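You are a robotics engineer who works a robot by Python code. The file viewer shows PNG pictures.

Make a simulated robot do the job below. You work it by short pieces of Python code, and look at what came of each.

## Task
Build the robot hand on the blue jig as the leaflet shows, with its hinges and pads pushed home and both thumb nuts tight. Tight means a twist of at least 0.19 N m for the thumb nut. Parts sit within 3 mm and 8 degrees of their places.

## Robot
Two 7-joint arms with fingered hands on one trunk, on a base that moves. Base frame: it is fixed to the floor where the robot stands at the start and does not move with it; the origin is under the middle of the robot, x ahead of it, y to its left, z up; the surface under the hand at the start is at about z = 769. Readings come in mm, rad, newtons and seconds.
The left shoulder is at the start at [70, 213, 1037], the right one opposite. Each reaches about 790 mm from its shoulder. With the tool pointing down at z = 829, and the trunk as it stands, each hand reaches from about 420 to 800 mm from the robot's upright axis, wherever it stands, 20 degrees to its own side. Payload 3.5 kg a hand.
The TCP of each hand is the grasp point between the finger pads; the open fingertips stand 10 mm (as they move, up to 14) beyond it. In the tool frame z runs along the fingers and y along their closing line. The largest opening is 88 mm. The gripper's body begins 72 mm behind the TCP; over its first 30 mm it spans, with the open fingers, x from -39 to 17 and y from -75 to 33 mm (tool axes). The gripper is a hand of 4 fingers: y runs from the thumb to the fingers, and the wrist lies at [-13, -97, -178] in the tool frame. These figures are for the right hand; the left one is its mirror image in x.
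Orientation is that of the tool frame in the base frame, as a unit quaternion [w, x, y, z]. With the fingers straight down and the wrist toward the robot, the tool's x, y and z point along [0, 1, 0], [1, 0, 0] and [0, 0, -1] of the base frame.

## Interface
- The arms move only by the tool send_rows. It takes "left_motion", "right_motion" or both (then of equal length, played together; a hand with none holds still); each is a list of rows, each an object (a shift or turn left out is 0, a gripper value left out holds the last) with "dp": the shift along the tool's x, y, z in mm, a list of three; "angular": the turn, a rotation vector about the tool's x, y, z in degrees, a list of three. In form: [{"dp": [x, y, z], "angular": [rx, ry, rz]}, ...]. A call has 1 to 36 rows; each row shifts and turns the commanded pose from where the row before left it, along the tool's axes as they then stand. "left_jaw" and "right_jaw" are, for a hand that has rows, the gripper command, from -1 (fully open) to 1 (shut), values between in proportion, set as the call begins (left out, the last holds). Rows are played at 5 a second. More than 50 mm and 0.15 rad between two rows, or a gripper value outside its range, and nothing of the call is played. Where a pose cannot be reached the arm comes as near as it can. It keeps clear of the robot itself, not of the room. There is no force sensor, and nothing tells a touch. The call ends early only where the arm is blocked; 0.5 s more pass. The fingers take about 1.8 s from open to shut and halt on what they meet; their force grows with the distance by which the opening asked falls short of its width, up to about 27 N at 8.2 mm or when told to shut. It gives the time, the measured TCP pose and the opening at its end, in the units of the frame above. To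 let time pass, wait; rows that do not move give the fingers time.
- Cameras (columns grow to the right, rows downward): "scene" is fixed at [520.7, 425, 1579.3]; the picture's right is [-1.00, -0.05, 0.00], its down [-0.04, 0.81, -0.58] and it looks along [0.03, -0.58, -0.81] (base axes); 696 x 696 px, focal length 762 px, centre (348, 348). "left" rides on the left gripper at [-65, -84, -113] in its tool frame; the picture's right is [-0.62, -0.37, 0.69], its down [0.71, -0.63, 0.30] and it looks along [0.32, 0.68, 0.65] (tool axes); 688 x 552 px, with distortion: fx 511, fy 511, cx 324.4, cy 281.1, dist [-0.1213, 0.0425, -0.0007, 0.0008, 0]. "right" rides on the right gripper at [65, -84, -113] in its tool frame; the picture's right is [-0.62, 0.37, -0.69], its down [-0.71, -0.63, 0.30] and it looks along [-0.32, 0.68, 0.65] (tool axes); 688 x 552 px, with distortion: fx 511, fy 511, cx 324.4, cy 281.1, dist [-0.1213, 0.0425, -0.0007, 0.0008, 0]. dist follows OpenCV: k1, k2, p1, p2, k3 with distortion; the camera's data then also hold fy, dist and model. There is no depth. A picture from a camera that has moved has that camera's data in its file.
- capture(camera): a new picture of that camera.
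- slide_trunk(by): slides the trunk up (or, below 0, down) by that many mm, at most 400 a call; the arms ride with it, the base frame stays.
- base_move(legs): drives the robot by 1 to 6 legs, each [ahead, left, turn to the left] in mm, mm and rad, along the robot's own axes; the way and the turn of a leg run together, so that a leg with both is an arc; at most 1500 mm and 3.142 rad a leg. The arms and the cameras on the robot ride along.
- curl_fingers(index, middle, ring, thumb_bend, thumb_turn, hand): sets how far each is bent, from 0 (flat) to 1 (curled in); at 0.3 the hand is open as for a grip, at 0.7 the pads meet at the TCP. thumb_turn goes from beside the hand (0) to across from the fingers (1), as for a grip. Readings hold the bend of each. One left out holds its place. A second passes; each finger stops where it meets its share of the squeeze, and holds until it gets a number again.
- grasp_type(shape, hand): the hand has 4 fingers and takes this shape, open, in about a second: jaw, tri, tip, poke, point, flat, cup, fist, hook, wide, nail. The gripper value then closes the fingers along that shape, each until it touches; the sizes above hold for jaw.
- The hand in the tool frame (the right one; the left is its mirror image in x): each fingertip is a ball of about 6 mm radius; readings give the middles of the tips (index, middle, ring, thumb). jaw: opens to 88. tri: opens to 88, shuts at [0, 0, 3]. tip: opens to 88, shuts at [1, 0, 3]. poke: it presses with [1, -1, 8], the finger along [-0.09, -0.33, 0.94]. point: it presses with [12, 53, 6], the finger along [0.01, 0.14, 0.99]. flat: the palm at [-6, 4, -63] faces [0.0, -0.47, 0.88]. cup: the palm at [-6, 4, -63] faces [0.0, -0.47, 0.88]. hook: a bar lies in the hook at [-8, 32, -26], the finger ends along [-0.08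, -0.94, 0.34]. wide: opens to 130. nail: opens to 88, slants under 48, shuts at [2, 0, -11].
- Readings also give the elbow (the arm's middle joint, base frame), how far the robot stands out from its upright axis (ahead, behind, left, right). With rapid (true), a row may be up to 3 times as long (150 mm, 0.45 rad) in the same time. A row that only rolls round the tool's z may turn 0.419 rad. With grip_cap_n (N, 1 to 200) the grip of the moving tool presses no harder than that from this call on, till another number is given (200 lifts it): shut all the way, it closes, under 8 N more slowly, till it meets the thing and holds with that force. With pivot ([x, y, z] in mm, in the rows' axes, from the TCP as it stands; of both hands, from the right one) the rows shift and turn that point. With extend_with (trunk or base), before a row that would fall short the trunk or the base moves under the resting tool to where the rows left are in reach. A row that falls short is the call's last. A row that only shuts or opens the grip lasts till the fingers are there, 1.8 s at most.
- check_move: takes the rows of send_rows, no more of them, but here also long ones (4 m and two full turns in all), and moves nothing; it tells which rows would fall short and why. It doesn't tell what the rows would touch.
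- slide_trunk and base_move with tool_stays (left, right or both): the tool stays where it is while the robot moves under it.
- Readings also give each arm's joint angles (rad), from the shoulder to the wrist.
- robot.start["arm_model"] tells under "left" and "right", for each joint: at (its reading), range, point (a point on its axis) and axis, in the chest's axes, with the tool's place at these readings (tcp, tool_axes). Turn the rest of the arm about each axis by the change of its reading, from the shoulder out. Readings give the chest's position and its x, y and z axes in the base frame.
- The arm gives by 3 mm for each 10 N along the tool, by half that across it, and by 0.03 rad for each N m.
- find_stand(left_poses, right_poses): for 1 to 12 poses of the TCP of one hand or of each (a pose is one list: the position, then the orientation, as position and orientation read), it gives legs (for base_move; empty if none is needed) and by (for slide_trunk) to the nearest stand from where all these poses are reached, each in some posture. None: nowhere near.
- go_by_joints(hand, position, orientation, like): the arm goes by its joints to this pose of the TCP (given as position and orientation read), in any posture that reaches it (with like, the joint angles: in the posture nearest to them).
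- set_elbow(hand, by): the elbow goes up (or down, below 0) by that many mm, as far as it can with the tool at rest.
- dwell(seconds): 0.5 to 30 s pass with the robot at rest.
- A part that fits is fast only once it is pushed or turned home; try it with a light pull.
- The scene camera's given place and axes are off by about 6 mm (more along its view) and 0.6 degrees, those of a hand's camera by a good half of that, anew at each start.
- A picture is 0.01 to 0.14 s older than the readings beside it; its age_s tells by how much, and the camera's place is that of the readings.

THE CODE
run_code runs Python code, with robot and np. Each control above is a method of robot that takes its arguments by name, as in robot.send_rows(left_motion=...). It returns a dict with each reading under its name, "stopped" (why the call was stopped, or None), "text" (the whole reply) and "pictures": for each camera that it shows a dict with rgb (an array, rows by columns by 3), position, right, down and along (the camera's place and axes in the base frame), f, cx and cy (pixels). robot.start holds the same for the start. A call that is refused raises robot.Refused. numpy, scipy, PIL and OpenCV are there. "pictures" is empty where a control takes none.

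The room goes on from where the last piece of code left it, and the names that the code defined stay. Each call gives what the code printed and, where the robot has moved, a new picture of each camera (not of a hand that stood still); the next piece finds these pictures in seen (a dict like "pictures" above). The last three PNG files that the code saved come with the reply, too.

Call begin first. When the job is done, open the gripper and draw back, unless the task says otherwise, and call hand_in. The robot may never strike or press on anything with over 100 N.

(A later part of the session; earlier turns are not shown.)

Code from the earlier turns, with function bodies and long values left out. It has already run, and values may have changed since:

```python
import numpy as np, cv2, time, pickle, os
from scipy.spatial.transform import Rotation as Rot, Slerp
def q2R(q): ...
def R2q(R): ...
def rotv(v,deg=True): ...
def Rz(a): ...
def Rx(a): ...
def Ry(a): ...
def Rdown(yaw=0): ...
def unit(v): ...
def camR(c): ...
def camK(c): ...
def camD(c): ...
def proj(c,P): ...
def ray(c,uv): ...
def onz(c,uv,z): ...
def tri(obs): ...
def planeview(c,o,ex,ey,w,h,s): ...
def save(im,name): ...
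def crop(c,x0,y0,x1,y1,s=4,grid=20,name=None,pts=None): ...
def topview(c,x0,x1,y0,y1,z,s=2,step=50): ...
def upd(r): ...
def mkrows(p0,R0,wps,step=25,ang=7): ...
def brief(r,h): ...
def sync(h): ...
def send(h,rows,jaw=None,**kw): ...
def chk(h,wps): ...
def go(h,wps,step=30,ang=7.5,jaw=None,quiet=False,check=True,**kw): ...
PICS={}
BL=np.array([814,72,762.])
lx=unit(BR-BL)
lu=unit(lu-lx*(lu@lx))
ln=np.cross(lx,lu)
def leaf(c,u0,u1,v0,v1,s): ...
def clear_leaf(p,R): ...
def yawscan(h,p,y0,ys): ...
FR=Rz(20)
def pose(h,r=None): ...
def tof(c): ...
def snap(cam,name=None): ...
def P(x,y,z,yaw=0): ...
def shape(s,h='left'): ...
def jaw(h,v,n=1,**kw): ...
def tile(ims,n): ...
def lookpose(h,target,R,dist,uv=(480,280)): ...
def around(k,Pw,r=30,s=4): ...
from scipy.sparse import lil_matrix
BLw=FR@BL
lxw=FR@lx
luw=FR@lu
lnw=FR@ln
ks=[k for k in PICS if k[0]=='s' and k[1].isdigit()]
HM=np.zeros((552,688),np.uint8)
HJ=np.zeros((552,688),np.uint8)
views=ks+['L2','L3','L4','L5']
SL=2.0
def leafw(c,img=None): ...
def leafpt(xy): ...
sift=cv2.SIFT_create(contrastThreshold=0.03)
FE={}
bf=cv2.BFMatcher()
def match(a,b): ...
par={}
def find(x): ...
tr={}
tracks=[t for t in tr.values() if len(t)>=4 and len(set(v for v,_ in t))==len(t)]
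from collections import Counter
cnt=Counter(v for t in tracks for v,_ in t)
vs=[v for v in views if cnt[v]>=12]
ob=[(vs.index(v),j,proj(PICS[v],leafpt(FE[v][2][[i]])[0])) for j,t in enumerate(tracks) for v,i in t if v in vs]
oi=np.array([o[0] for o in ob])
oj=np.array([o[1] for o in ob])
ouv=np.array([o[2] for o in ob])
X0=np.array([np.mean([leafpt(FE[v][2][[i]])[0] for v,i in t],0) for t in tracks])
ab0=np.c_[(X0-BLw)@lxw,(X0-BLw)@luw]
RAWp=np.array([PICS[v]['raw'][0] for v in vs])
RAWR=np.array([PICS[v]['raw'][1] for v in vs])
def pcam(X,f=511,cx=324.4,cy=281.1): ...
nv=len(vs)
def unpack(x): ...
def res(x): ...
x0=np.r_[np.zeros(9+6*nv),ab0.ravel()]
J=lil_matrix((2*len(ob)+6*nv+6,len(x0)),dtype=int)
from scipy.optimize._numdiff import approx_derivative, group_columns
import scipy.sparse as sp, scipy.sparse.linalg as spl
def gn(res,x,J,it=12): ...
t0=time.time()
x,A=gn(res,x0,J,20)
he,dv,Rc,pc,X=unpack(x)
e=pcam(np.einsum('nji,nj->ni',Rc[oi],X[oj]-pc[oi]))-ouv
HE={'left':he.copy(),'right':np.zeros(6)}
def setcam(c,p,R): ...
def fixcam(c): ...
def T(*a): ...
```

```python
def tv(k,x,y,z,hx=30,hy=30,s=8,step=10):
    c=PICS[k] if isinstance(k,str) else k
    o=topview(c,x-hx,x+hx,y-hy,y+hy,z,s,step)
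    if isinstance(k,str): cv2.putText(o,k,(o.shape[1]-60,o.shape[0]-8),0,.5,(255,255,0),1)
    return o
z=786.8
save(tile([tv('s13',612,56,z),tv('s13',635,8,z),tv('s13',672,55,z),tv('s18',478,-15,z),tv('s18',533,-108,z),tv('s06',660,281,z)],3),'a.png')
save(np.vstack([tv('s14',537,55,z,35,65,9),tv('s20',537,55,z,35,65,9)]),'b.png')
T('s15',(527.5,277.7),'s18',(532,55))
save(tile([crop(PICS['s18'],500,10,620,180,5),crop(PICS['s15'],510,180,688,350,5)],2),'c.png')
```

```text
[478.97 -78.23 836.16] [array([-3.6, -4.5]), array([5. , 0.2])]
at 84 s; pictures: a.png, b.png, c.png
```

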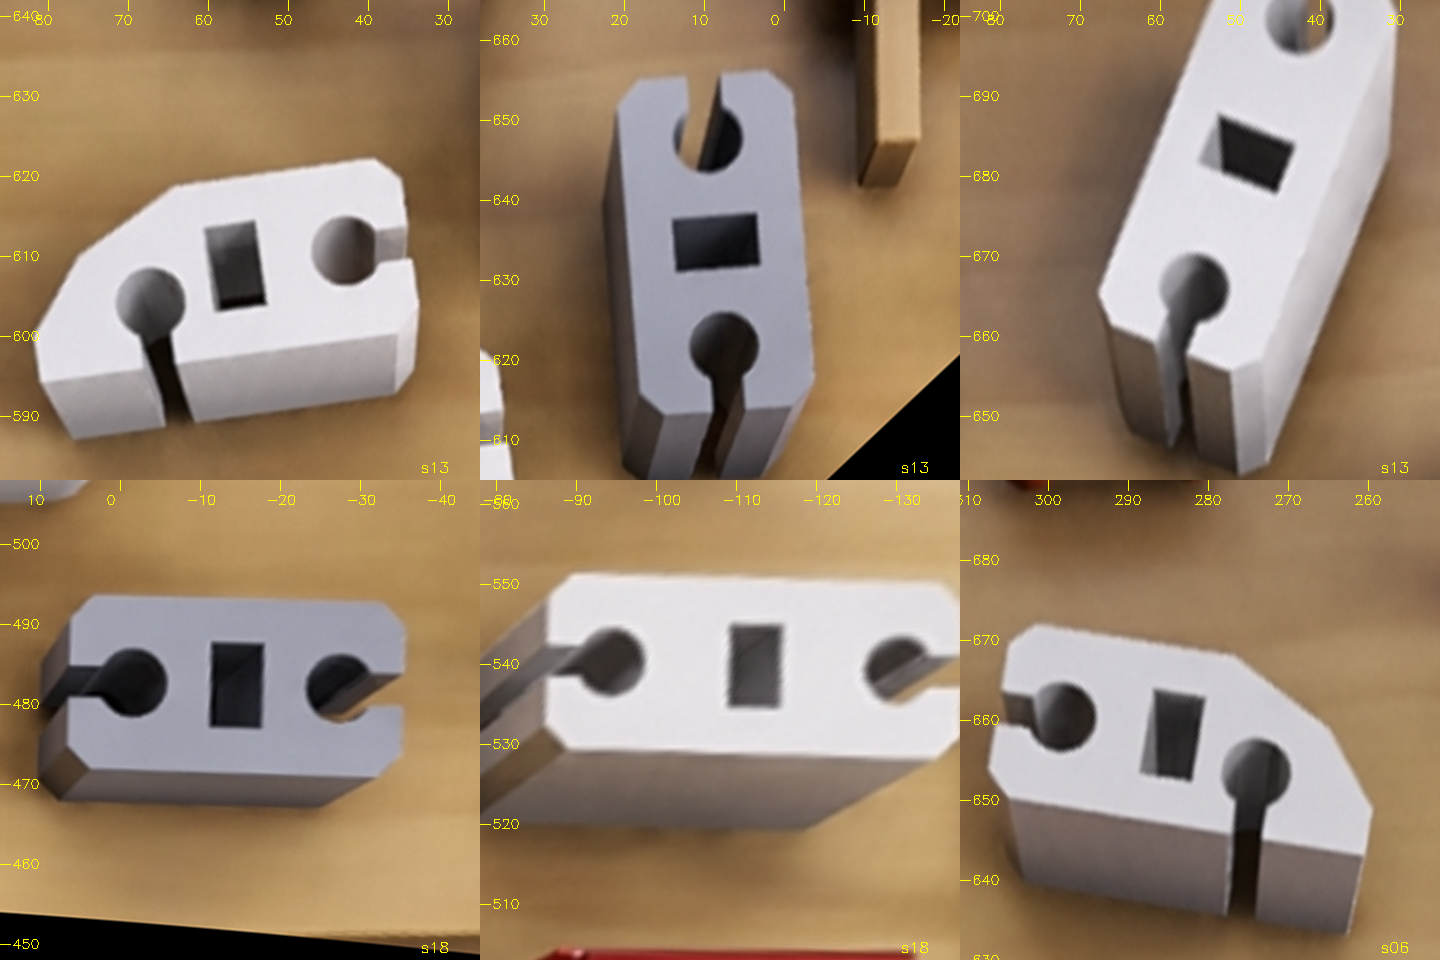

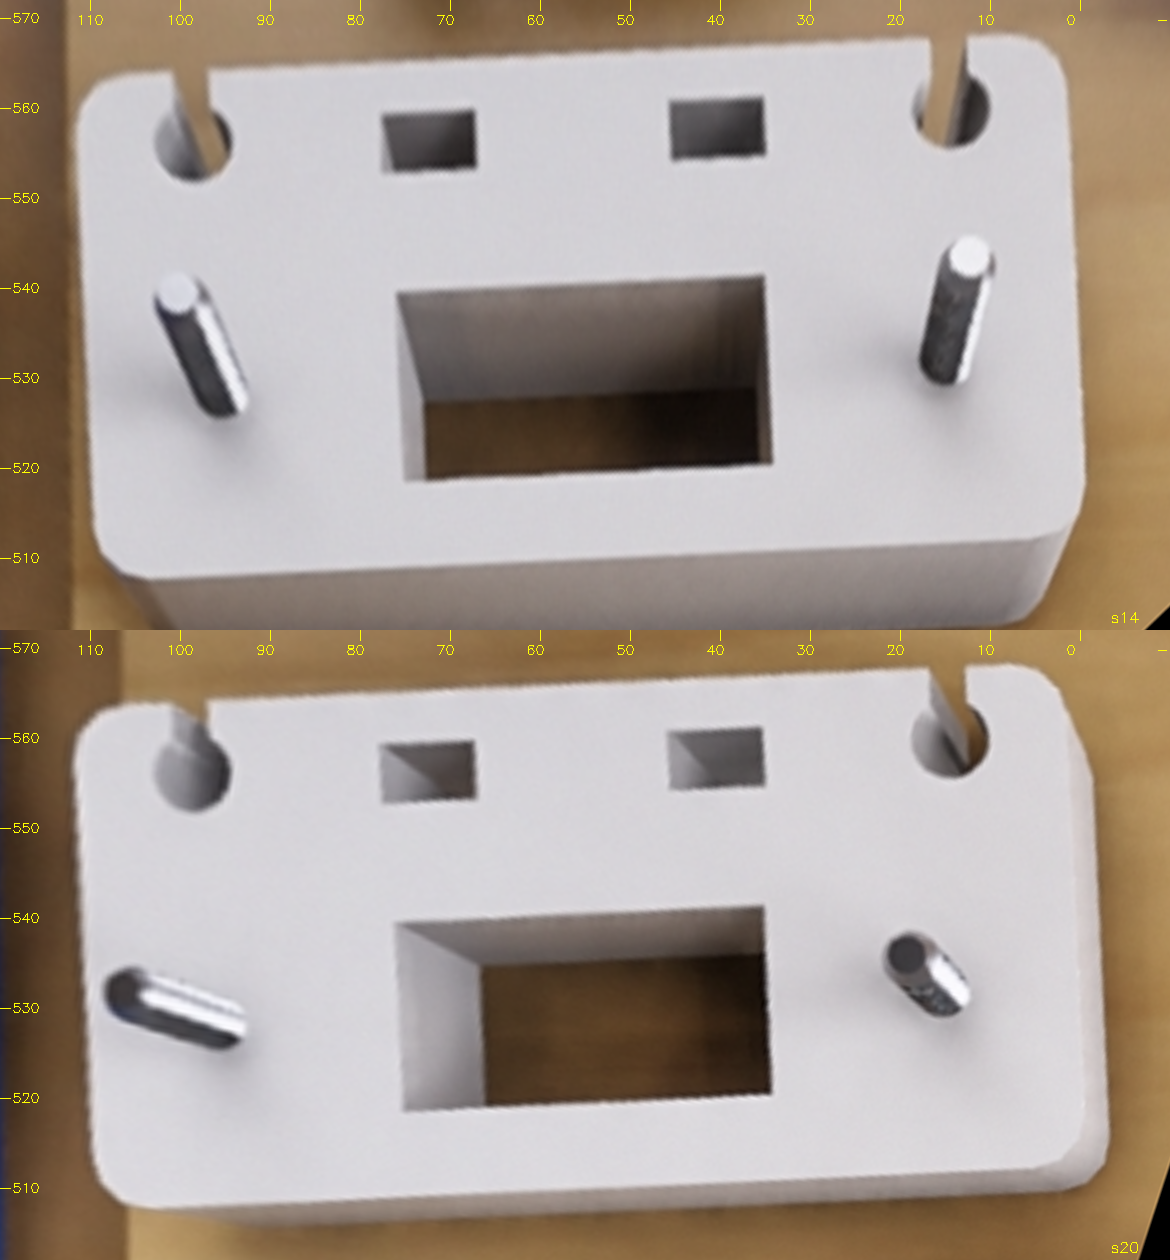

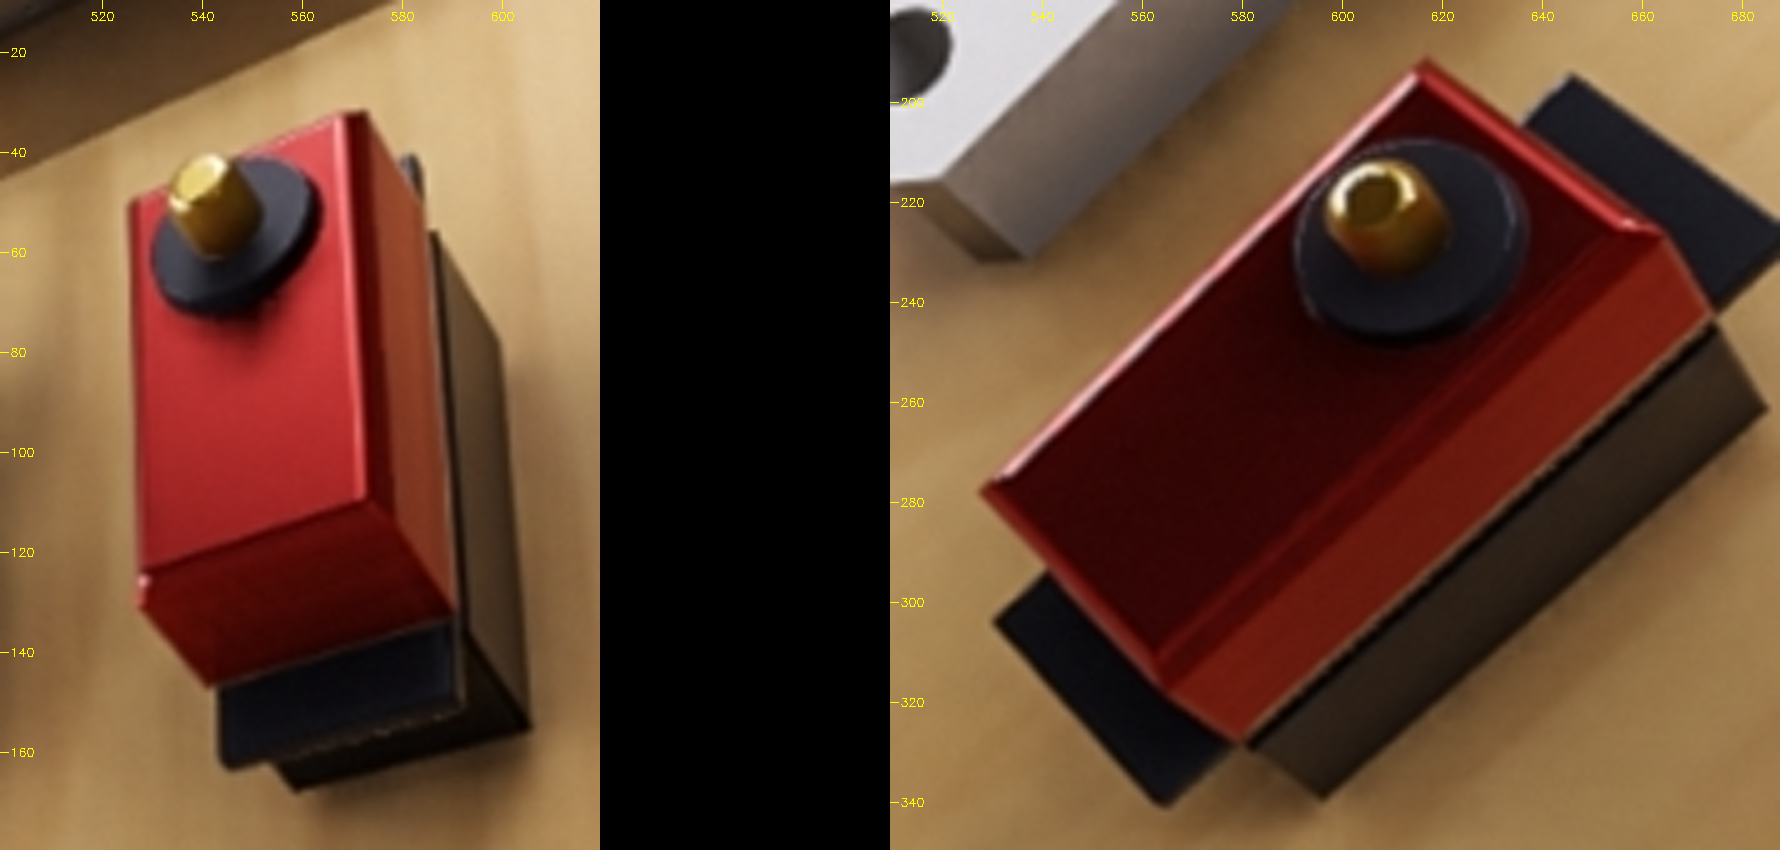

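```python
lib5 = r'''
from scipy.ndimage import map_coordinates, gaussian_filter1d
import copy
class B:
    def __init__(s,counts=None): s.P=[]; s.T=[]; s.G=[]; s.cyl=[]; s.sol=[]; s.counts=counts; s.rec=[]; s.g=0; s.sph=[]
    def n(s,L,sp):
        n=s.counts[len(s.rec)] if s.counts else max(1,int(round(L/sp))); s.rec.append(n); return n
    def line(s,a,b,sp=1.2,m=0.7):
        a=np.array(a,float); b=np.array(b,float); L=np.linalg.norm(b-a); t=(b-a)/L; m=min(m,L*.3); n=s.n(L-2*m,sp)
        u=m+(L-2*m)*(np.arange(n)+.5)/n; s.P.append(a+u[:,None]*t); s.T.append(np.tile(t,(n,1))); s.G.append(np.full(n,s.g))
    def arc(s,cx,cy,z,r,a0=0,a1=360,sp=1.0):
        n=s.n(abs(a1-a0)*np.pi/180*r,sp); a=np.radians(a0+(a1-a0)*(np.arange(n)+.5)/n)
        s.P.append(np.c_[cx+r*np.cos(a),cy+r*np.sin(a),np.full(n,z)]); s.T.append(np.c_[-np.sin(a),np.cos(a),np.zeros(n)]); s.G.append(np.full(n,s.g))
    def poly(s,pts,z,closed=True,sp=1.2):
        pts=list(pts)
        for a,b in zip(pts,pts[1:]+(pts[:1] if closed else [])): s.line([a[0],a[1],z],[b[0],b[1],z],sp)
    def vert(s,pts,z0,z1,sp=1.5):
        for a in pts: s.line([a[0],a[1],z0],[a[0],a[1],z1],sp,1.0)
    def solid(s,outer,holes,z0,z1): s.sol.append((np.array(outer,float),[np.array(h,float) for h in holes],z0,z1))
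def rect(cx,cy,a,b): return [(cx-a/2,cy-b/2),(cx+a/2,cy-b/2),(cx+a/2,cy+b/2),(cx-a/2,cy+b/2)]
def circ(cx,cy,r,n=32): return [(cx+r*np.cos(a),cy+r*np.sin(a)) for a in np.arange(n)*2*np.pi/n]
def rrect(cx,cy,a,b,r):
    o=[]
    for k,(sx,sy) in enumerate([(1,1),(-1,1),(-1,-1),(1,-1)]):
        o+=[(cx+sx*(a/2-r)+r*np.cos(t),cy+sy*(b/2-r)+r*np.sin(t)) for t in np.radians(90*k+np.linspace(0,90,5))]
    return o
def keyhole(b,cx,cy,ang,H,d,L=8):
    r=d['kd']/2; w=d['sw']/2; al=np.degrees(np.arcsin(w/r)); e=np.array([np.cos(np.radians(ang)),np.sin(np.radians(ang))]); n=np.array([-e[1],e[0]]); c=np.array([cx,cy])
    b.arc(cx,cy,H,r,ang+al+8,ang+360-al-8)
    q=np.sqrt(r*r-w*w)
    for sg in (1,-1): b.poly([c+e*q+n*w*sg,c+e*L+n*w*sg],H,False,1.0)
    b.vert([c+e*L+n*w,c+e*L-n*w],0,H)
    return [circ(cx,cy,r),[c+n*w,c+n*w+e*(L+1),c-n*w+e*(L+1),c-n*w]],c+e*L+n*w,c+e*L-n*w
def m_link(b,d,L):
    H=d['H']; W=d['W']/2; ch=d['ch']; h=L/2
    h1,a1,a2=keyhole(b,h-d['ke'],0,0,H,d,d['ke']); h2,b1,b2=keyhole(b,-h+d['ke'],0,180,H,d,d['ke'])
    up=[(h,W-ch),(h-ch,W),(-h+ch,W),(-h,W-ch)]; lo=[(-h,-W+ch),(-h+ch,-W),(h-ch,-W),(h,-W+ch)]
    for z in (H,0):
        b.g=0 if z else 1
        b.poly([a1]+up+[b2],z,False); b.poly([b1]+lo+[a2],z,False)
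    b.g=0; b.vert(up+lo,0,H); ph=rect(0,0,d['pa'],d['pb']); b.poly(ph,H,sp=1.0)
    b.solid(up+lo,h1+h2+[ph],0,H)
def m_tip(b,d,sg):
    # origin at peg hole, x toward the tip, pad side at y=-W*sg
    H=d['H']; W=d['W']/2; ch=d['ch']; x0=-d['t0']; x1=d['t1']
    h1,b1,b2=keyhole(b,x0+d['ke'],0,180,H,d,d['ke']); h2,a1,a2=keyhole(b,d['tk'],-sg*(W-d['tky']),-90*sg,H,d,d['tky'])
    if sg<0: b1,b2=b2,b1; a1,a2=a2,a1
    up=[(x1,-W),(x1,d['ty1']),(d['tx2'],d['ty2']),(d['tx3'],W),(x0+ch,W),(x0,W-ch)]; lo=[(x0,-W+ch),(x0+ch,-W)]
    up=[(x,y*sg) for x,y in up]; lo=[(x,y*sg) for x,y in lo]
    for z in (H,0):
        b.g=0 if z else 1
        b.poly([a1]+up+[b2],z,False); b.poly([b1]+lo+[a2],z,False)
    b.g=0; b.vert(up+lo,0,H); ph=rect(0,0,d['pa'],d['pb']); b.poly(ph,H,sp=1.0)
    b.solid(up+lo,h1+h2+[ph],0,H)
def m_palm(b,d):
    # origin between peg holes, x toward the fingers
    H=d['H']; x1=d['ke']; x0=x1-d['PW']; h=d['PL']/2; r=7; ky=d['row']; hs=[]
    for y in (ky,-ky): hs+=keyhole(b,0,y,0,H,d,d['ke'])[0]
    for z in (H,0):
        b.g=0 if z else 1
        b.poly([(x1,-ky+2),(x1,ky-2)],z,False); b.poly([(x0,-h+r),(x0,h-r)],z,False)
        for s_ in (1,-1): b.poly([(x0+r,s_*h),(x1-r,s_*h)],z,False); b.poly([(x1,s_*(ky+2)),(x1,s_*(h-r))],z,False)
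    b.g=0
    for q in (rect(0,d['pp'],d['pa'],d['pb']),rect(0,-d['pp'],d['pa'],d['pb']),rect(-d['sx'],0,d['pka'],d['pkb'])): b.poly(q,H,sp=1.0); hs.append(q)
    b.vert(q,0,H)
    b.solid(rrect((x0+x1)/2,0,d['PW'],d['PL'],r),hs,0,H)
    b.g=2
    for y in (d['sy'],-d['sy']):
        b.cyl.append((-d['sx'],y,d['sr'],H+1,H+d['sh']-1.5,2)); b.arc(-d['sx'],y,H+d['sh'],d['sr']-.8); b.solid(circ(-d['sx'],y,d['sr']-.2),[],H,H+d['sh']-.4)
def pegs(d): return [(0,d['pp']),(0,-d['pp'])]+[(x,y) for x in (d['x1'],d['x2'],d['x3']) for y in (d['row'],-d['row'])]
def m_jig(b,d):
    for x,y in pegs(d):
        q=rect(x,y,d['ga'],d['gb']); t=rect(x,y,d['gta'],d['gtb']); b.g=0
        b.poly(q,0,sp=1.0); b.poly(q,d['gh1'],sp=1.0); b.vert(q,0,d['gh1'],1.0); b.poly(t,d['gh2'],sp=1.0)
        for u,v in zip(q,t): b.line([u[0],u[1],d['gh1']],[v[0],v[1],d['gh2']],1.0)
        b.solid(q,[],0,d['gh1']); b.solid(rect(x,y,(d['ga']+d['gta'])/2-.4,(d['gb']+d['gtb'])/2-.3),[],0,(d['gh1']+d['gh2'])/2); b.solid(t,[],0,d['gh2'])
    b.g=3; o=rect(d['jx'],0,d['jL'],d['jW']); b.poly(o,-d['jb'],sp=3); b.solid(o,[],-d['jT'],-d['jb'])
    b.g=4
    for x,y in rect(d['jx'],0,d['jsL'],d['jsW']): b.arc(x,y,.2,d['jsr'])
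def m_tray(b,d,k):
    b.g=3; o=rect(0,0,d[k+'L'],d[k+'W']); b.poly(o,-d['tb'],sp=3); b.solid(o,[],-6,-d['tb'])
    b.g=4
    for x,y in rect(0,0,d[k+'sL'],d[k+'sW']): b.arc(x,y,.2,d['tsr'])
def bead(b,x,y,r,H,c,cz,cb,cbz):
    b.cyl.append((x,y,r,cbz+.5,H-cz-.5,0)); b.g=5; b.arc(x,y,H,r-c); b.arc(x,y,H-cz,r); b.g=6; b.arc(x,y,0,r-cb); b.arc(x,y,cbz,r); b.g=0
    b.solid(circ(x,y,r),[],cbz,H-cz); b.solid(circ(x,y,r-max(c,cb)),[],0,H); b.solid(circ(x,y,r-max(c,cb)/2-.1),[],cbz/2,H-cz/2)
def m_hinge(b,d):
    h=d['hs']/2; r=d['hr']; H=d['hH']; w=d['hw']/2
    for x in (h,-h): bead(b,x,0,r,H,d['hc'],d['hcz'],d['hc'],d['hcz'])
    for y in (w,-w):
        b.line([-h+r,y,H-d['hwz']],[h-r,y,H-d['hwz']]); b.g=6; b.line([-h+r,y,d['hwz']],[h-r,y,d['hwz']]); b.g=0
    b.solid(rect(0,0,2*h,2*w),[],d['hwz'],H-d['hwz'])
def m_pad(b,d):
    # origin at bead, plate toward +x
    r=d['hr']; H=d['dH']
    bead(b,0,0,r,H,d['hc'],d['hcz'],d['hc'],d['hcz'])
    q=rect(d['dx']+d['dt']/2,0,d['dt'],d['dL']); b.poly(q,d['dz1']); b.g=6; b.poly(q,d['dz0']); b.g=0; b.vert(q,d['dz0'],d['dz1']); b.solid(q,[],d['dz0'],d['dz1'])
    b.solid(rect(d['dx']/2,0,d['dx'],d['hw']),[],d['hwz'],H-d['hwz'])
def m_nut(b,d):
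    H=d['nH']; b.arc(0,0,H,d['nR']); b.arc(0,0,H,d['nr'],sp=.7); b.g=1; b.arc(0,0,0,d['nR']); b.g=0; b.cyl.append((0,0,d['nR'],1,H-1,0)); b.solid(circ(0,0,d['nR']),[circ(0,0,d['nr'])],0,H)
def m_spool(b,d):
    H=d['oH']; R=d['oR']; b.arc(0,0,H,R); b.arc(0,0,H-d['ot'],R); b.arc(0,0,d['ot'],R); b.g=1; b.arc(0,0,0,R); b.g=0
    b.solid(circ(0,0,R),[],H-d['ot'],H); b.solid(circ(0,0,R),[],0,d['ot']); b.solid(circ(0,0,R*.7),[],0,H)
def m_strap(b,d):
    H=d['aH']; a=d['aW']/2; h=d['aL']/2; r=7
    for z in (H,0):
        b.g=0 if z else 1
        for s_ in (1,-1): b.poly([(s_*a,-h+r),(s_*a,h-r)],z,False); b.poly([(-a+r,s_*h),(a-r,s_*h)],z,False)
        q=rect(0,0,d['aa'],d['ab']); b.poly(q,z)
    b.g=0
    for y in (d['sy'],-d['sy']): b.arc(0,y,H,d['ar'],sp=.7)
    b.solid(rrect(0,0,2*a,2*h,r),[q,circ(0,d['sy'],d['ar']),circ(0,-d['sy'],d['ar'])],0,H)
def m_servo(b,d):
    # shaft toward +y
    q=rect(0,0,d['va'],d['vb']); z1=d['vz1']; z2=d['vz2']; z3=d['vz3']; z4=d['vz4']
    b.g=1; b.poly(q,0); b.g=0; b.vert(q,0,z1); b.vert(q,z2,z3); b.poly(q,z3); t=rect(0,0,d['va']-2*d['vc'],d['vb']-2*d['vc']); b.poly(t,z4); b.poly(q,z2)
    e=rect(0,0,d['vea'],d['veb']); b.poly([e[0],e[1]],z2,False); b.poly([e[2],e[3]],z2,False)
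    for s_ in (1,-1):
        for u in (1,-1): b.poly([(u*d['vea']/2,s_*d['vb']/2),(u*d['vea']/2,s_*d['veb']/2)],z2,False)
    b.solid(q,[],0,z3); b.solid(t,[],0,z4); b.solid(e,[],z1,z2)
    b.g=2; b.arc(0,d['vy'],z4+d['vd'],d['vR']); b.solid(circ(0,d['vy'],d['vR']),[],z4,z4+d['vd'])
    b.cyl.append((0,d['vy'],d['vr'],z4+d['vd']+.5,d['vH']-1.5,2)); b.arc(0,d['vy'],d['vH'],d['vr']-1); b.solid(circ(0,d['vy'],d['vr']-.2),[],z4,d['vH']-.5)
KIND={'white':lambda b,d:m_link(b,d,d['L1']),'grey':lambda b,d:m_link(b,d,d['L2']),'tipF':lambda b,d:m_tip(b,d,1),'tipN':lambda b,d:m_tip(b,d,-1),'palm':m_palm,'jig':m_jig,
      'trayA':lambda b,d:m_tray(b,d,'A'),'trayB':lambda b,d:m_tray(b,d,'B'),'hinge':m_hinge,'pad':m_pad,'nut':m_nut,'spool':m_spool,'strap':m_strap,'servo':m_servo}
def build(kind,d,counts=None,masks=True):
    b=B(counts); KIND[kind](b,d); b.P=np.vstack(b.P); b.T=np.vstack(b.T); b.G=np.concatenate(b.G)
    if masks:
        al=np.vstack([s[0] for s in b.sol]); b.lo=al.min(0)-1; hi=al.max(0)+1; b.sc=10 if (hi-b.lo).max()<130 else 5
        sh=(np.ceil((hi-b.lo)*b.sc).astype(int))[::-1]; b.M=[]
        for o,hs,z0,z1 in b.sol:
            lo=o.min(0)-.5; sh=np.ceil((o.max(0)+.5-lo)*10).astype(int)[::-1]; m=np.zeros(sh,np.uint8); f=lambda q:[np.round((q-lo)*10*16).astype(np.int32)]
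            cv2.fillPoly(m,f(o),1,shift=4)
            for h in hs: cv2.fillPoly(m,f(h),0,shift=4)
            b.M.append((lo,cv2.erode(m,np.ones((4,4),np.uint8))>0,z0+.12,z1-.12))
        b.c=np.r_[(b.lo+hi)/2,(min(s[2] for s in b.sol)+max(s[3] for s in b.sol))/2]; b.rad=np.hypot(np.linalg.norm(hi-b.lo)/2,max(s[3] for s in b.sol)-b.c[2])
    return b
def rebuild():
    global MOD
    MOD={k:build(k,D) for k in KIND}
def samples(b,camloc):
    Ps=[b.P];Ts=[b.T];Gs=[b.G]
    for cx,cy,r,z0,z1,g in b.cyl:
        v=camloc[:2]-[cx,cy]; L=np.linalg.norm(v); a=np.arctan2(v[1],v[0]); be=np.arccos(min(1,r/L)); z=np.linspace(z0,z1,10)
        for s_ in (1,-1):
            Ps.append(np.c_[np.full(10,cx+r*np.cos(a+s_*be)),np.full(10,cy+r*np.sin(a+s_*be)),z]); Ts.append(np.tile([0,0,1.],(10,1))); Gs.append(np.full(10,g))
    return np.vstack(Ps),np.vstack(Ts),np.concatenate(Gs)
STEPS=np.r_[np.arange(.4,8,.4),np.arange(8,75,.9)]
def visible(Pw,cp,objs):
    d=cp-Pw; d/=np.linalg.norm(d,axis=1)[:,None]; vis=np.ones(len(Pw),bool)
    for o in objs.values():
        b=MOD[o['kind']]; R,t=o['R'],o['t']; pl=(Pw-t)@R; dl=d@R
        w=b.c-pl; s=np.clip((w*dl).sum(1),0,75); near=np.where(vis&(np.linalg.norm(w-dl*s[:,None],axis=1)<b.rad))[0]
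        if not len(near): continue
        Q=(pl[near,None]+dl[near,None]*STEPS[None,:,None]).reshape(-1,3); idx=np.repeat(near,len(STEPS))
        k=(Q[:,2]<max(m[3] for m in b.M)); Q=Q[k]; idx=idx[k]
        for lo,m,z0,z1 in b.M:
            ix=((Q[:,0]-lo[0])*10+.5).astype(int); iy=((Q[:,1]-lo[1])*10+.5).astype(int)
            k=(Q[:,2]>z0)&(Q[:,2]<z1)&(ix>0)&(iy>0)&(ix<m.shape[1])&(iy<m.shape[0])
            vis[idx[k][m[iy[k],ix[k]]]]=False
    return vis
def vissamples(c,objs,name):
    o=objs[name]; b=MOD[o['kind']]; R,t=o['R'],o['t']; cp=c['position']
    Pl,Tl,G=samples(b,R.T@(cp-t)); Pw=Pl@R.T+t; uv=proj(c,Pw); H,W=c['rgb'].shape[:2]
    X=(Pw-cp)@camR(c)
    ok=np.isfinite(uv).all(1)&(np.hypot(X[:,0],X[:,1])<X[:,2]*1.15); uv=np.nan_to_num(uv)
    ok&=(uv[:,0]>4)&(uv[:,0]<W-5)&(uv[:,1]>4)&(uv[:,1]<H-5)
    if c.get('mask') is not None: ok[ok]&=c['mask'][uv[ok,1].astype(int),uv[ok,0].astype(int)]==0
    if 'skip' in o: ok&=~np.isin(G,o['skip'])
    i=np.where(ok)[0]
    if len(i): i=i[visible(Pw[i],cp,objs)]
    if not len(i): return None
    tg=proj(c,Pw[i]+.2*Tl[i]@R.T)-uv[i]; L=np.linalg.norm(tg,axis=1); sc=c['f']/X[i,2]*.2
    k=L>.25*sc; i=i[k]; tg=tg[k]/L[k,None]
    if not len(i): return None
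    return dict(i=i,Pl=Pl[i],G=G[i],uv=uv[i],tg=tg,n=np.c_[-tg[:,1],tg[:,0]],name=name)
def measure(c,S,rng,thr=5):
    if 'fimg' not in c: c['fimg']=cv2.GaussianBlur(c['rgb'].astype(np.float32),(0,0),.55)
    s=np.arange(-rng-1.5,rng+1.51,.25); prof=0
    for a in (-1,0,1):
        q=(S['uv'][:,None]+S['n'][:,None]*s[None,:,None]+a*S['tg'][:,None]).astype(np.float32)
        prof=prof+cv2.remap(c['fimg'],q[...,0],q[...,1],cv2.INTER_CUBIC,borderMode=cv2.BORDER_REPLICATE)/3
    g=np.linalg.norm(gaussian_filter1d(prof,1.6,axis=1,order=1,mode='nearest'),axis=2)*4
    pk=np.zeros_like(g,bool); pk[:,1:-1]=(g[:,1:-1]>g[:,:-2])&(g[:,1:-1]>=g[:,2:]); pk&=(abs(s)<=rng)[None]&(g>thr)
    sc=np.where(pk,np.sqrt(g)*np.exp(-.5*(s/(rng*.8))**2),0); j=sc.argmax(1); ar=np.arange(len(j)); ok=sc[ar,j]>0; j=np.clip(j,1,len(s)-2)
    a,b_,c_=g[ar,j-1],g[ar,j],g[ar,j+1]; off=s[j]+.25*np.clip(.5*(a-c_)/(a-2*b_+c_-1e-9),-1,1)
    S['m']=S['uv']+S['n']*off[:,None]; S['ok']=ok; S['w']=ok*np.minimum(1,b_/25); S['off']=off
    return S
def ob(kind,x,y,z,yaw,**kw): return dict(kind=kind,t=np.array([x,y,z],float),R=Rz(yaw),**kw)
def yawof(R): return np.degrees(np.arctan2(R[1,0],R[0,0]))
def tiltof(R): return np.degrees([-R[1,2],R[0,2]])
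def ostr(o): return '%s yaw %.2f tilt %s'%(o['t'].round(2),yawof(o['R']),tiltof(o['R']).round(2))
def overlay(c,objs,names=None,box=None,s=3,meas=False):
    H,W=c['rgb'].shape[:2]; x0,y0,x1,y1=[int(v) for v in (box or (0,0,W,H))]; x0=max(0,x0); y0=max(0,y0)
    o=crop(c,x0,y0,x1,y1,s,grid=0); cols=[(0,255,0),(255,0,255),(0,255,255),(255,255,0)]
    for k,n in enumerate(names or objs):
        S=vissamples(c,objs,n)
        if S is None: continue
        for p in S['uv']: cv2.circle(o,(int((p[0]-x0+.5)*s*8-4),int((p[1]-y0+.5)*s*8-4)),8,cols[k%4],-1,cv2.LINE_AA,3)
    return o
def boxat(c,Pw,r):
    uv=proj(c,Pw); h=r*c['f']/np.linalg.norm(np.array(Pw)-c['position']); return (uv[0]-h,uv[1]-h,uv[0]+h,uv[1]+h)
'''
exec(lib5); open('/workdir/lib5.py','w').write(lib5)
D=dict(H=18,W=22,ch=3,ke=8,kd=8.6,sw=4,pa=6.6,pb=10.6,L1=52,L2=42,t0=22,t1=24,tk=11,tky=8,ty1=-5,tx2=17.5,ty2=4.5,tx3=6,
 PW=56,PL=110,row=42,pp=16,sx=26,pka=20.8,pkb=40.8,sy=40,sr=3,sh=19,x1=42,x2=97,x3=148,ga=6,gb=10,gta=2,gtb=8,gh1=8,gh2=12,
 jx=62,jL=245,jW=141,jb=.5,jT=8,jsL=233,jsW=129,jsr=3.3,AL=262,AW=114,AsL=248,AsW=100,BL=270,BW=280,BsL=256,BsW=266,tb=.5,tsr=2.8,
 hs=24,hr=4,hH=18,hw=3,hc=1.3,hcz=1.5,hwz=1,dH=18,dx=8.5,dt=5,dL=30,dz0=0,dz1=18,nH=14,nR=12.5,nr=3.3,oH=14,oR=13,ot=3,
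 aH=4,aW=34,aL=104,aa=21,ab=41,ar=3.4,va=20,vb=40,vz1=18,vz2=20,vz3=34,vz4=37,vc=1.5,vea=19,veb=54,vy=10,vd=1.5,vR=7,vr=3,vH=46)
rebuild()
Z=769
O=dict(jig=ob('jig',523.7,325,Z,-90),palm=ob('palm',557.5,56,Z,2.5),tipN=ob('tipN',608.7,56.5,Z,97.5),tipF=ob('tipF',658.3,284.7,Z,-98.5),
 g1=ob('grey',634.8,8.5,Z,4),g2=ob('grey',482.3,-14.5,Z,89),w1=ob('white',682.8,49.2,Z,-22),w2=ob('white',539.8,-112.3,Z,89))
# servo, strap, nuts etc: triangulate
print('servo'); a=T('s15',(606,219),'s18',(539.5,45)); T('s15',(596,339.5),'s18',(605.7,155.5)); T('s15',(685,261.3),'s18',(599.5,77));T('s15',(527.5,277.7),'s18',(527.5,131)); T('s15',(530,304),'s18',(544,162.5))
print('strap'); T('s13',(535.3,46),'s17',(383.7,242.7)); T('s15',(368.3,62),'s17',(409.7,110))
print('nut'); T('s15',(421,188),'s17',(610.3,100.7))
print('hinges'); T('s15',(368,127.5),'s17',(480.7,123.3));T('s15',(347,162.5),'s17',(487,160.7)); T('s15',(339.3,221.7),'s17',(543.3,198.3)); T('s15',(360,241),'s17',(600,182))
save(tv('s12',680,230,787,65,150,5,20),'a.png')
save(tv('s23',590,120,769,170,270,3,20),'b.png')
save(tile([tv('s17',590,-100,787,30,30,8),tv('s18',590,-100,787,30,30,8),tv('s21',590,-100,787,30,30,8),tv('s07',660,175,787),tv('s12',660,175,787),tv('s07',705,175,783)],3),'c.png')
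```

```text
servo
[ 486.58 -105.1   812.93] [array([-0.9, -1.1]), array([1.1, 0.1])]
[477.01 -74.96 771.47] [array([-1.1, -1.5]), array([1.7, 0.1])]
[ 476.68 -114.85  771.4 ] [array([-1.2, -1.4]), array([ 1.5, -0. ])]
[496.8  -75.22 802.9 ] [array([-0.8, -1. ]), array([1.2, 0.1])]
[496.1  -68.13 789.23] [array([-0.8, -1. ]), array([1.2, 0.1])]
strap
[695.25 -17.37 782.89] [array([0.1, 0.2]), array([-0.1, -0.1])]
[690.73 -97.39 783.17] [array([0., 0.]), array([-0., -0.])]
nut
[583.5  -67.01 782.92] [array([0.1, 0.2]), array([-0.2, -0.1])]
hinges
[640.43 -69.71 788.69] [array([0., 0.]), array([-0., -0.])]
[635.01 -47.97 788.82] [array([-0.1, -0.2]), array([0.3, 0.2])]
[607.49 -24.18 788.52] [array([-0.1, -0.3]), array([0.3, 0.2])]
[585.49 -27.41 788.31] [array([0.1, 0.2]), array([-0.3, -0.2])]
at 84 s; pictures: a.png, b.png, c.png
```

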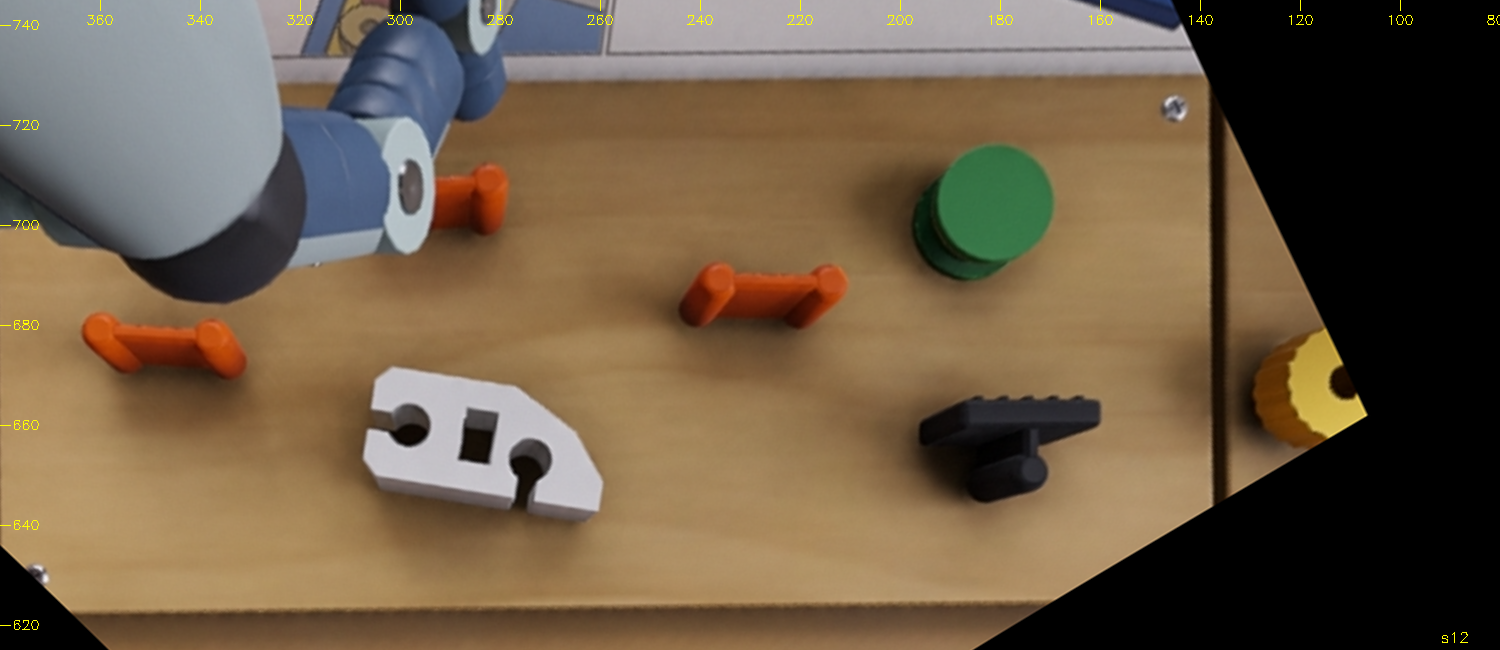

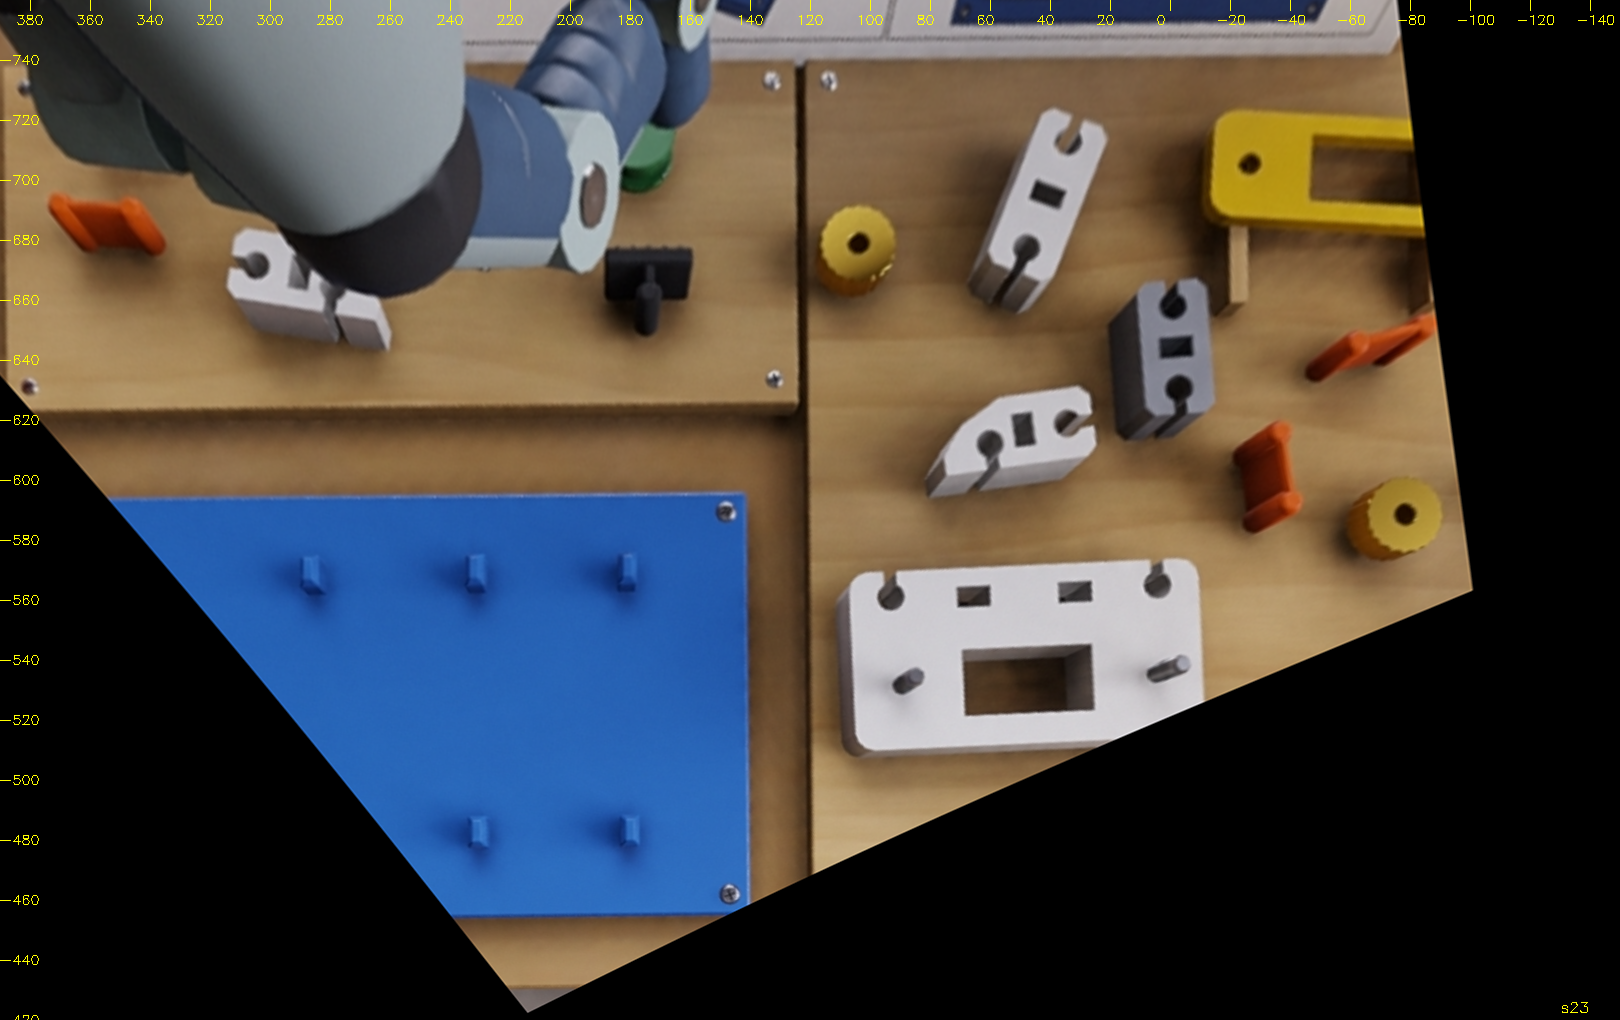

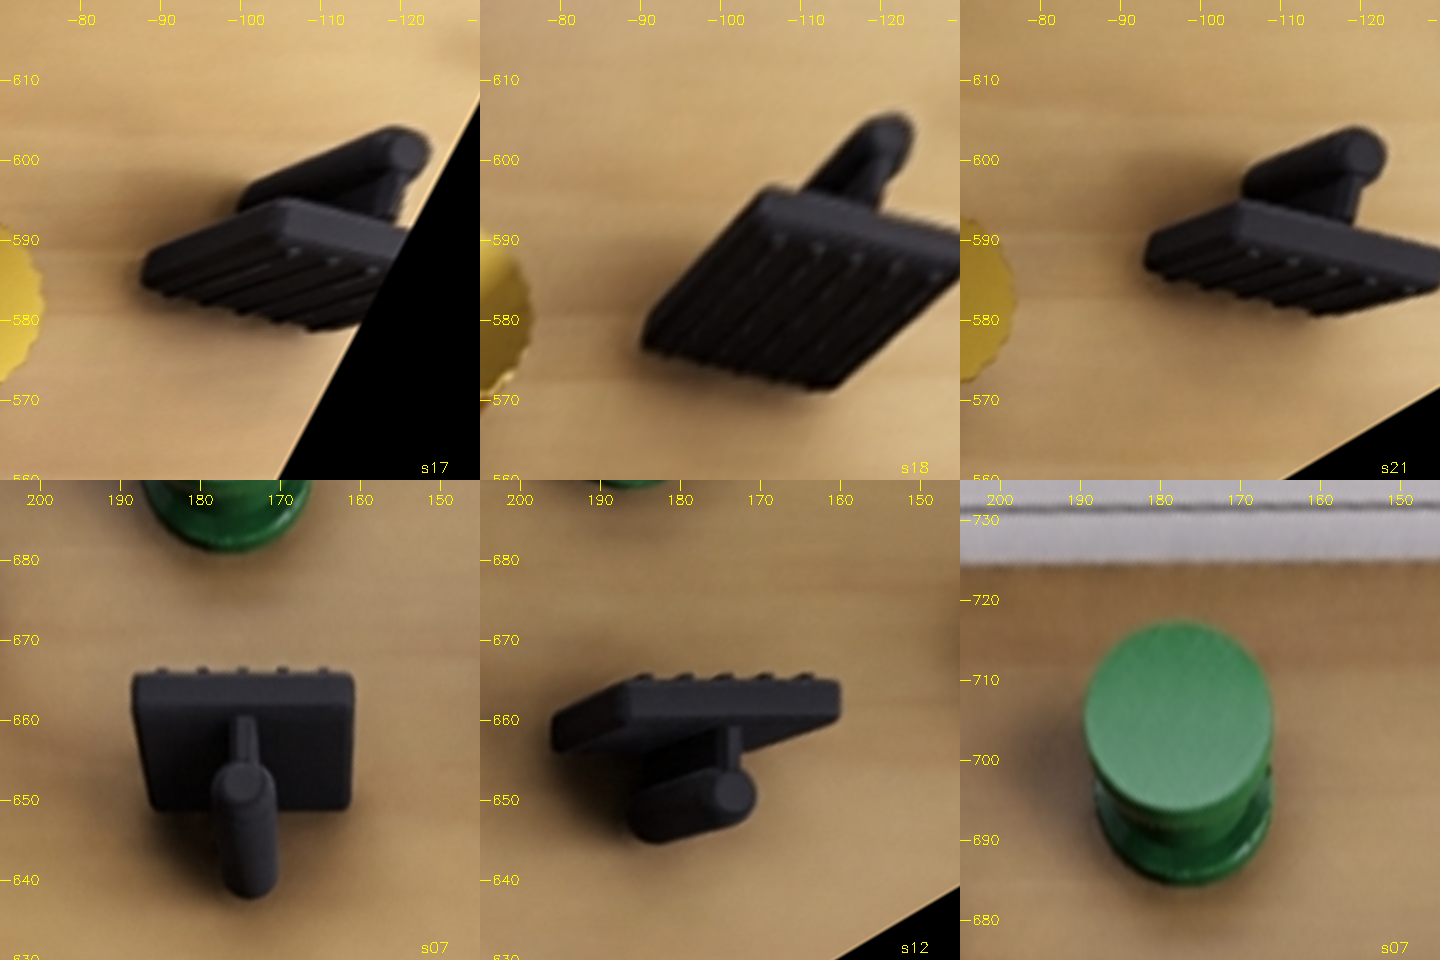

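```python
lib6 = r'''
def skew(v):
    v=np.atleast_2d(v); M=np.zeros((len(v),3,3)); M[:,0,1]=-v[:,2];M[:,0,2]=v[:,1];M[:,1,0]=v[:,2];M[:,1,2]=-v[:,0];M[:,2,0]=-v[:,1];M[:,2,1]=v[:,0]; return M
def dproj(c,Pw):
    u=proj(c,Pw); return u,np.stack([(proj(c,Pw+e*.01)-u)/.01 for e in np.eye(3)],-1)
DEG=np.pi/180
def lg(R): return np.degrees(Rot.from_matrix(R).as_rotvec())
def solve(cams,objs,free={},use=None,dims=(),rngs=(5,3,2,1.5,1.5),freecam=True,camsig=(.7,.07),he=None,leaf=None,sig=.5,verbose=False,inner=2,gskip=(),extra=None):
    """free: name -> 6 prior sigmas (mm,deg) about the present pose (or (sig,t0,R0)); cams: list of pictures"""
    use=list(use or objs); idx={}; n=0
    if freecam:
        for i in range(len(cams)): idx['c',i]=n; n+=6
    pri={}
    for k,v in free.items():
        idx['o',k]=n; n+=6; pri[k]=v if isinstance(v,tuple) and len(v)==3 else (np.array(v,float),objs[k]['t'].copy(),objs[k]['R'].copy())
    for k in dims: idx['d',k]=n; n+=1
    D0=dict(D)
    if he: idx['he']=n; n+=6
    if leaf is not None and leaf.get('free'): idx['L']=n; n+=3*len(leaf['X'])
    for rng in rngs:
        SS=[]
        for i,c in enumerate(cams):
            for k in use:
                S=vissamples(c,objs,k)
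                if S is None: continue
                measure(c,S,rng*c.get('rs',1)); S['w']=S['w']*~np.isin(S['G'],gskip)*objs[k].get('wt',1)*c.get('wt',1); S['w'][S['G']==3]*=.6
                if S['w'].sum()>0: SS.append((i,S))
        for it in range(inner):
            Hs=np.zeros((n,n)); g=np.zeros(n); stats={}
            def add(cols,J,r):
                cols=np.array(cols); Hs[np.ix_(cols,cols)]+=J.T@J; g[cols]+=J.T@r
            dm={}
            if dims:
                for kind in set(objs[S['name']]['kind'] for _,S in SS):
                    b0=build(kind,D,MOD[kind].rec,False); l=[]
                    for k in dims:
                        b1=build(kind,{**D,k:D[k]+.01},MOD[kind].rec,False)
                        if np.abs(b1.P-b0.P).max()>0 or b1.cyl!=b0.cyl: l.append((k,b1))
                    dm[kind]=(b0,l)
            for i,S in SS:
                c=cams[i]; o=objs[S['name']]; R,t=o['R'],o['t']; Pl=S['Pl']
                if dims:
                    b0,l=dm[o['kind']]; cl=R.T@(c['position']-t); Pl=samples(b0,cl)[0][S['i']]
                Pw=Pl@R.T+t; u,Jp=dproj(c,Pw); a=np.einsum('ni,nij->nj',S['n'],Jp); r=((u-S['m'])*S['n']).sum(1)
                w=np.sqrt(S['w']/(1+(r/max(.35,rng*.28))**2)**1.5)/sig
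                stats.setdefault(S['name'],[]).append(r[S['w']>.3]); stats.setdefault(i,[]).append(r[S['w']>.3])
                cols=[];Js=[]
                if freecam: cols+=range(idx['c',i],idx['c',i]+6); Js+=[-a,-np.cross(Pw-c['position'],a)*DEG]
                if S['name'] in free: j=idx['o',S['name']]; cols+=range(j,j+6); Js+=[a,np.cross(Pw-t,a)*DEG]
                if dims:
                    for k,b1 in l: cols.append(idx['d',k]); Js.append((((samples(b1,cl)[0][S['i']]-Pl)/.01@R.T)*a).sum(1)[:,None])
                if cols: add(cols,np.hstack(Js)*w[:,None],r*w)
            for i,c in enumerate(cams):
                if not freecam: break
                j=idx['c',i]; h=HE.get(c.get('cam'),np.zeros(6)); p0,R0=c['raw']; cs=c.get('sig',camsig); W=1/np.r_[[cs[0]]*3,[cs[1]]*3]
                pp,Rp=c['prior'] if 'prior' in c else (p0+R0@h[:3],R0@rotv(h[3:]))
                r=np.r_[c['position']-pp,lg(camR(c)@Rp.T)]; cols=list(range(j,j+6)); J=np.eye(6)
                if he and c.get('cam')==he: cols+=range(idx['he'],idx['he']+6); J=np.hstack([J,-np.kron(np.eye(2),R0)])
                add(cols,J*W[:,None],r*W)
                if leaf is not None and c.get('lobs') is not None and len(c['lobs'][0]):
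                    jj,uv=c['lobs']; Pw=leaf['X'][jj]; u,Jp=dproj(c,Pw); r=u-uv; w=1/np.sqrt(1+(r**2).sum(1)/.4**2)/.3
                    Jc=np.concatenate([-Jp,np.einsum('nij,njk->nik',Jp,skew(Pw-c['position']))*DEG],2)*w[:,None,None]
                    stats.setdefault('leaf',[]).append(r.ravel())
                    if 'L' in idx:
                        for m in range(len(jj)): q=idx['L']+3*jj[m]; add(list(range(j,j+6))+[q,q+1,q+2],np.hstack([Jc[m],Jp[m]*w[m]]),r[m]*w[m])
                    else: add(range(j,j+6),Jc.reshape(-1,6),(r*w[:,None]).ravel())
            for k,(s_,t0,R0) in pri.items():
                j=idx['o',k]; o=objs[k]; r=np.r_[o['t']-t0,lg(o['R']@R0.T)]; W=np.diag(1/np.array(s_,float)) if np.ndim(s_)==1 else s_; add(range(j,j+6),W,W@r)
            for k in dims: add([idx['d',k]],np.array([[1/2]]),np.array([(D[k]-D0[k])/2]))
            if he: add(range(idx['he'],idx['he']+6),np.diag(1/np.array([4,4,4,.5,.5,.5])),HE[he]/np.array([4,4,4,.5,.5,.5]))
            if extra: extra(idx,add)
            Hs+=np.eye(n)*1e-3; dx=-np.linalg.solve(Hs,g)
            if freecam:
                for i,c in enumerate(cams): j=idx['c',i]; setcam(c,c['position']+dx[j:j+3],rotv(dx[j+3:j+6])@camR(c))
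            for k in free: j=idx['o',k]; objs[k]['t']=objs[k]['t']+dx[j:j+3]; objs[k]['R']=rotv(dx[j+3:j+6])@objs[k]['R']
            for k in dims: D[k]=float(D[k]+dx[idx['d',k]])
            if he: HE[he]=HE[he]+dx[idx['he']:idx['he']+6]
            if 'L' in idx: leaf['X']=leaf['X']+dx[idx['L']:].reshape(-1,3)
        if dims: rebuild()
    st={k:(len(np.concatenate(v)),round(float(np.median(np.abs(np.concatenate(v)))),2) if len(np.concatenate(v)) else None) for k,v in stats.items()}
    C=np.linalg.inv(Hs); sd=np.sqrt(np.diag(C))
    out=dict(st=st,sd={k:sd[v:v+(1 if k[0]=='d' else 6)] for k,v in idx.items() if k!='L'},C=C,idx=idx)
    if verbose: print(st)
    return out
'''
exec(lib6); open('/workdir/lib6.py','w').write(lib6)
def hin(a,b): a=np.array(a);b=np.array(b); d=b-a; return ob('hinge',*((a+b)/2),Z,np.degrees(np.arctan2(d[1],d[0])))
D.update(hs=22.3,hr=3.7,hH=19.5,dH=19.5,dz1=19.5,dL=27.5,dx=8.7,dt=4.7,oR=11.5,oH=14,nH=14,nR=12.3,aH=5,aL=104,aW=32,vH=43,vz4=35,vz3=33,vz1=17.5,vz2=19.5,x1=40,x2=94,x3=144,t0=21,t1=25,tk=11.5,AL=265,AW=115,AsL=249,AsW=99,BL=280,BW=288,BsL=264,BsW=272)
rebuild()
O.update(h5=hin((640.4,-69.7),(635,-48)),h6=hin((607.5,-24.2),(585.5,-27.4)),h4=hin((688,237),(688,215)),h3=hin((706.5,305),(707.5,283)),h2=hin((711,355),(713.5,333)),h1=hin((679,360),(677.5,337.7)),
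 p1=ob('pad',651,174,Z,0),p2=ob('pad',600.5,-119.5,Z,167),n1=ob('nut',669.4,107.4,Z,0),n2=ob('nut',583.5,-67,Z,0),spool=ob('spool',705.3,177.8,Z,0),
 strap=ob('strap',693,-57.4,778,-3.2),servo=ob('servo',486.7,-95,Z,180),trayA=ob('trayA',681.5,256.5,Z,-89.5),trayB=ob('trayB',597,-19,Z,-89.5))
O['jig']['R']=Rz(-89.5)
save(tile([overlay(PICS['s06'],O,box=(330,0,688,552),s=2.4),overlay(PICS['s15'],O,box=(330,0,688,552),s=2.4)],2),'a.png')
save(tile([overlay(PICS['s01'],O,box=(330,0,688,552),s=2.4),overlay(PICS['s18'],O,box=(330,0,688,552),s=2.4)],2),'b.png')
```

```text
at 84 s; pictures: a.png, b.png
```

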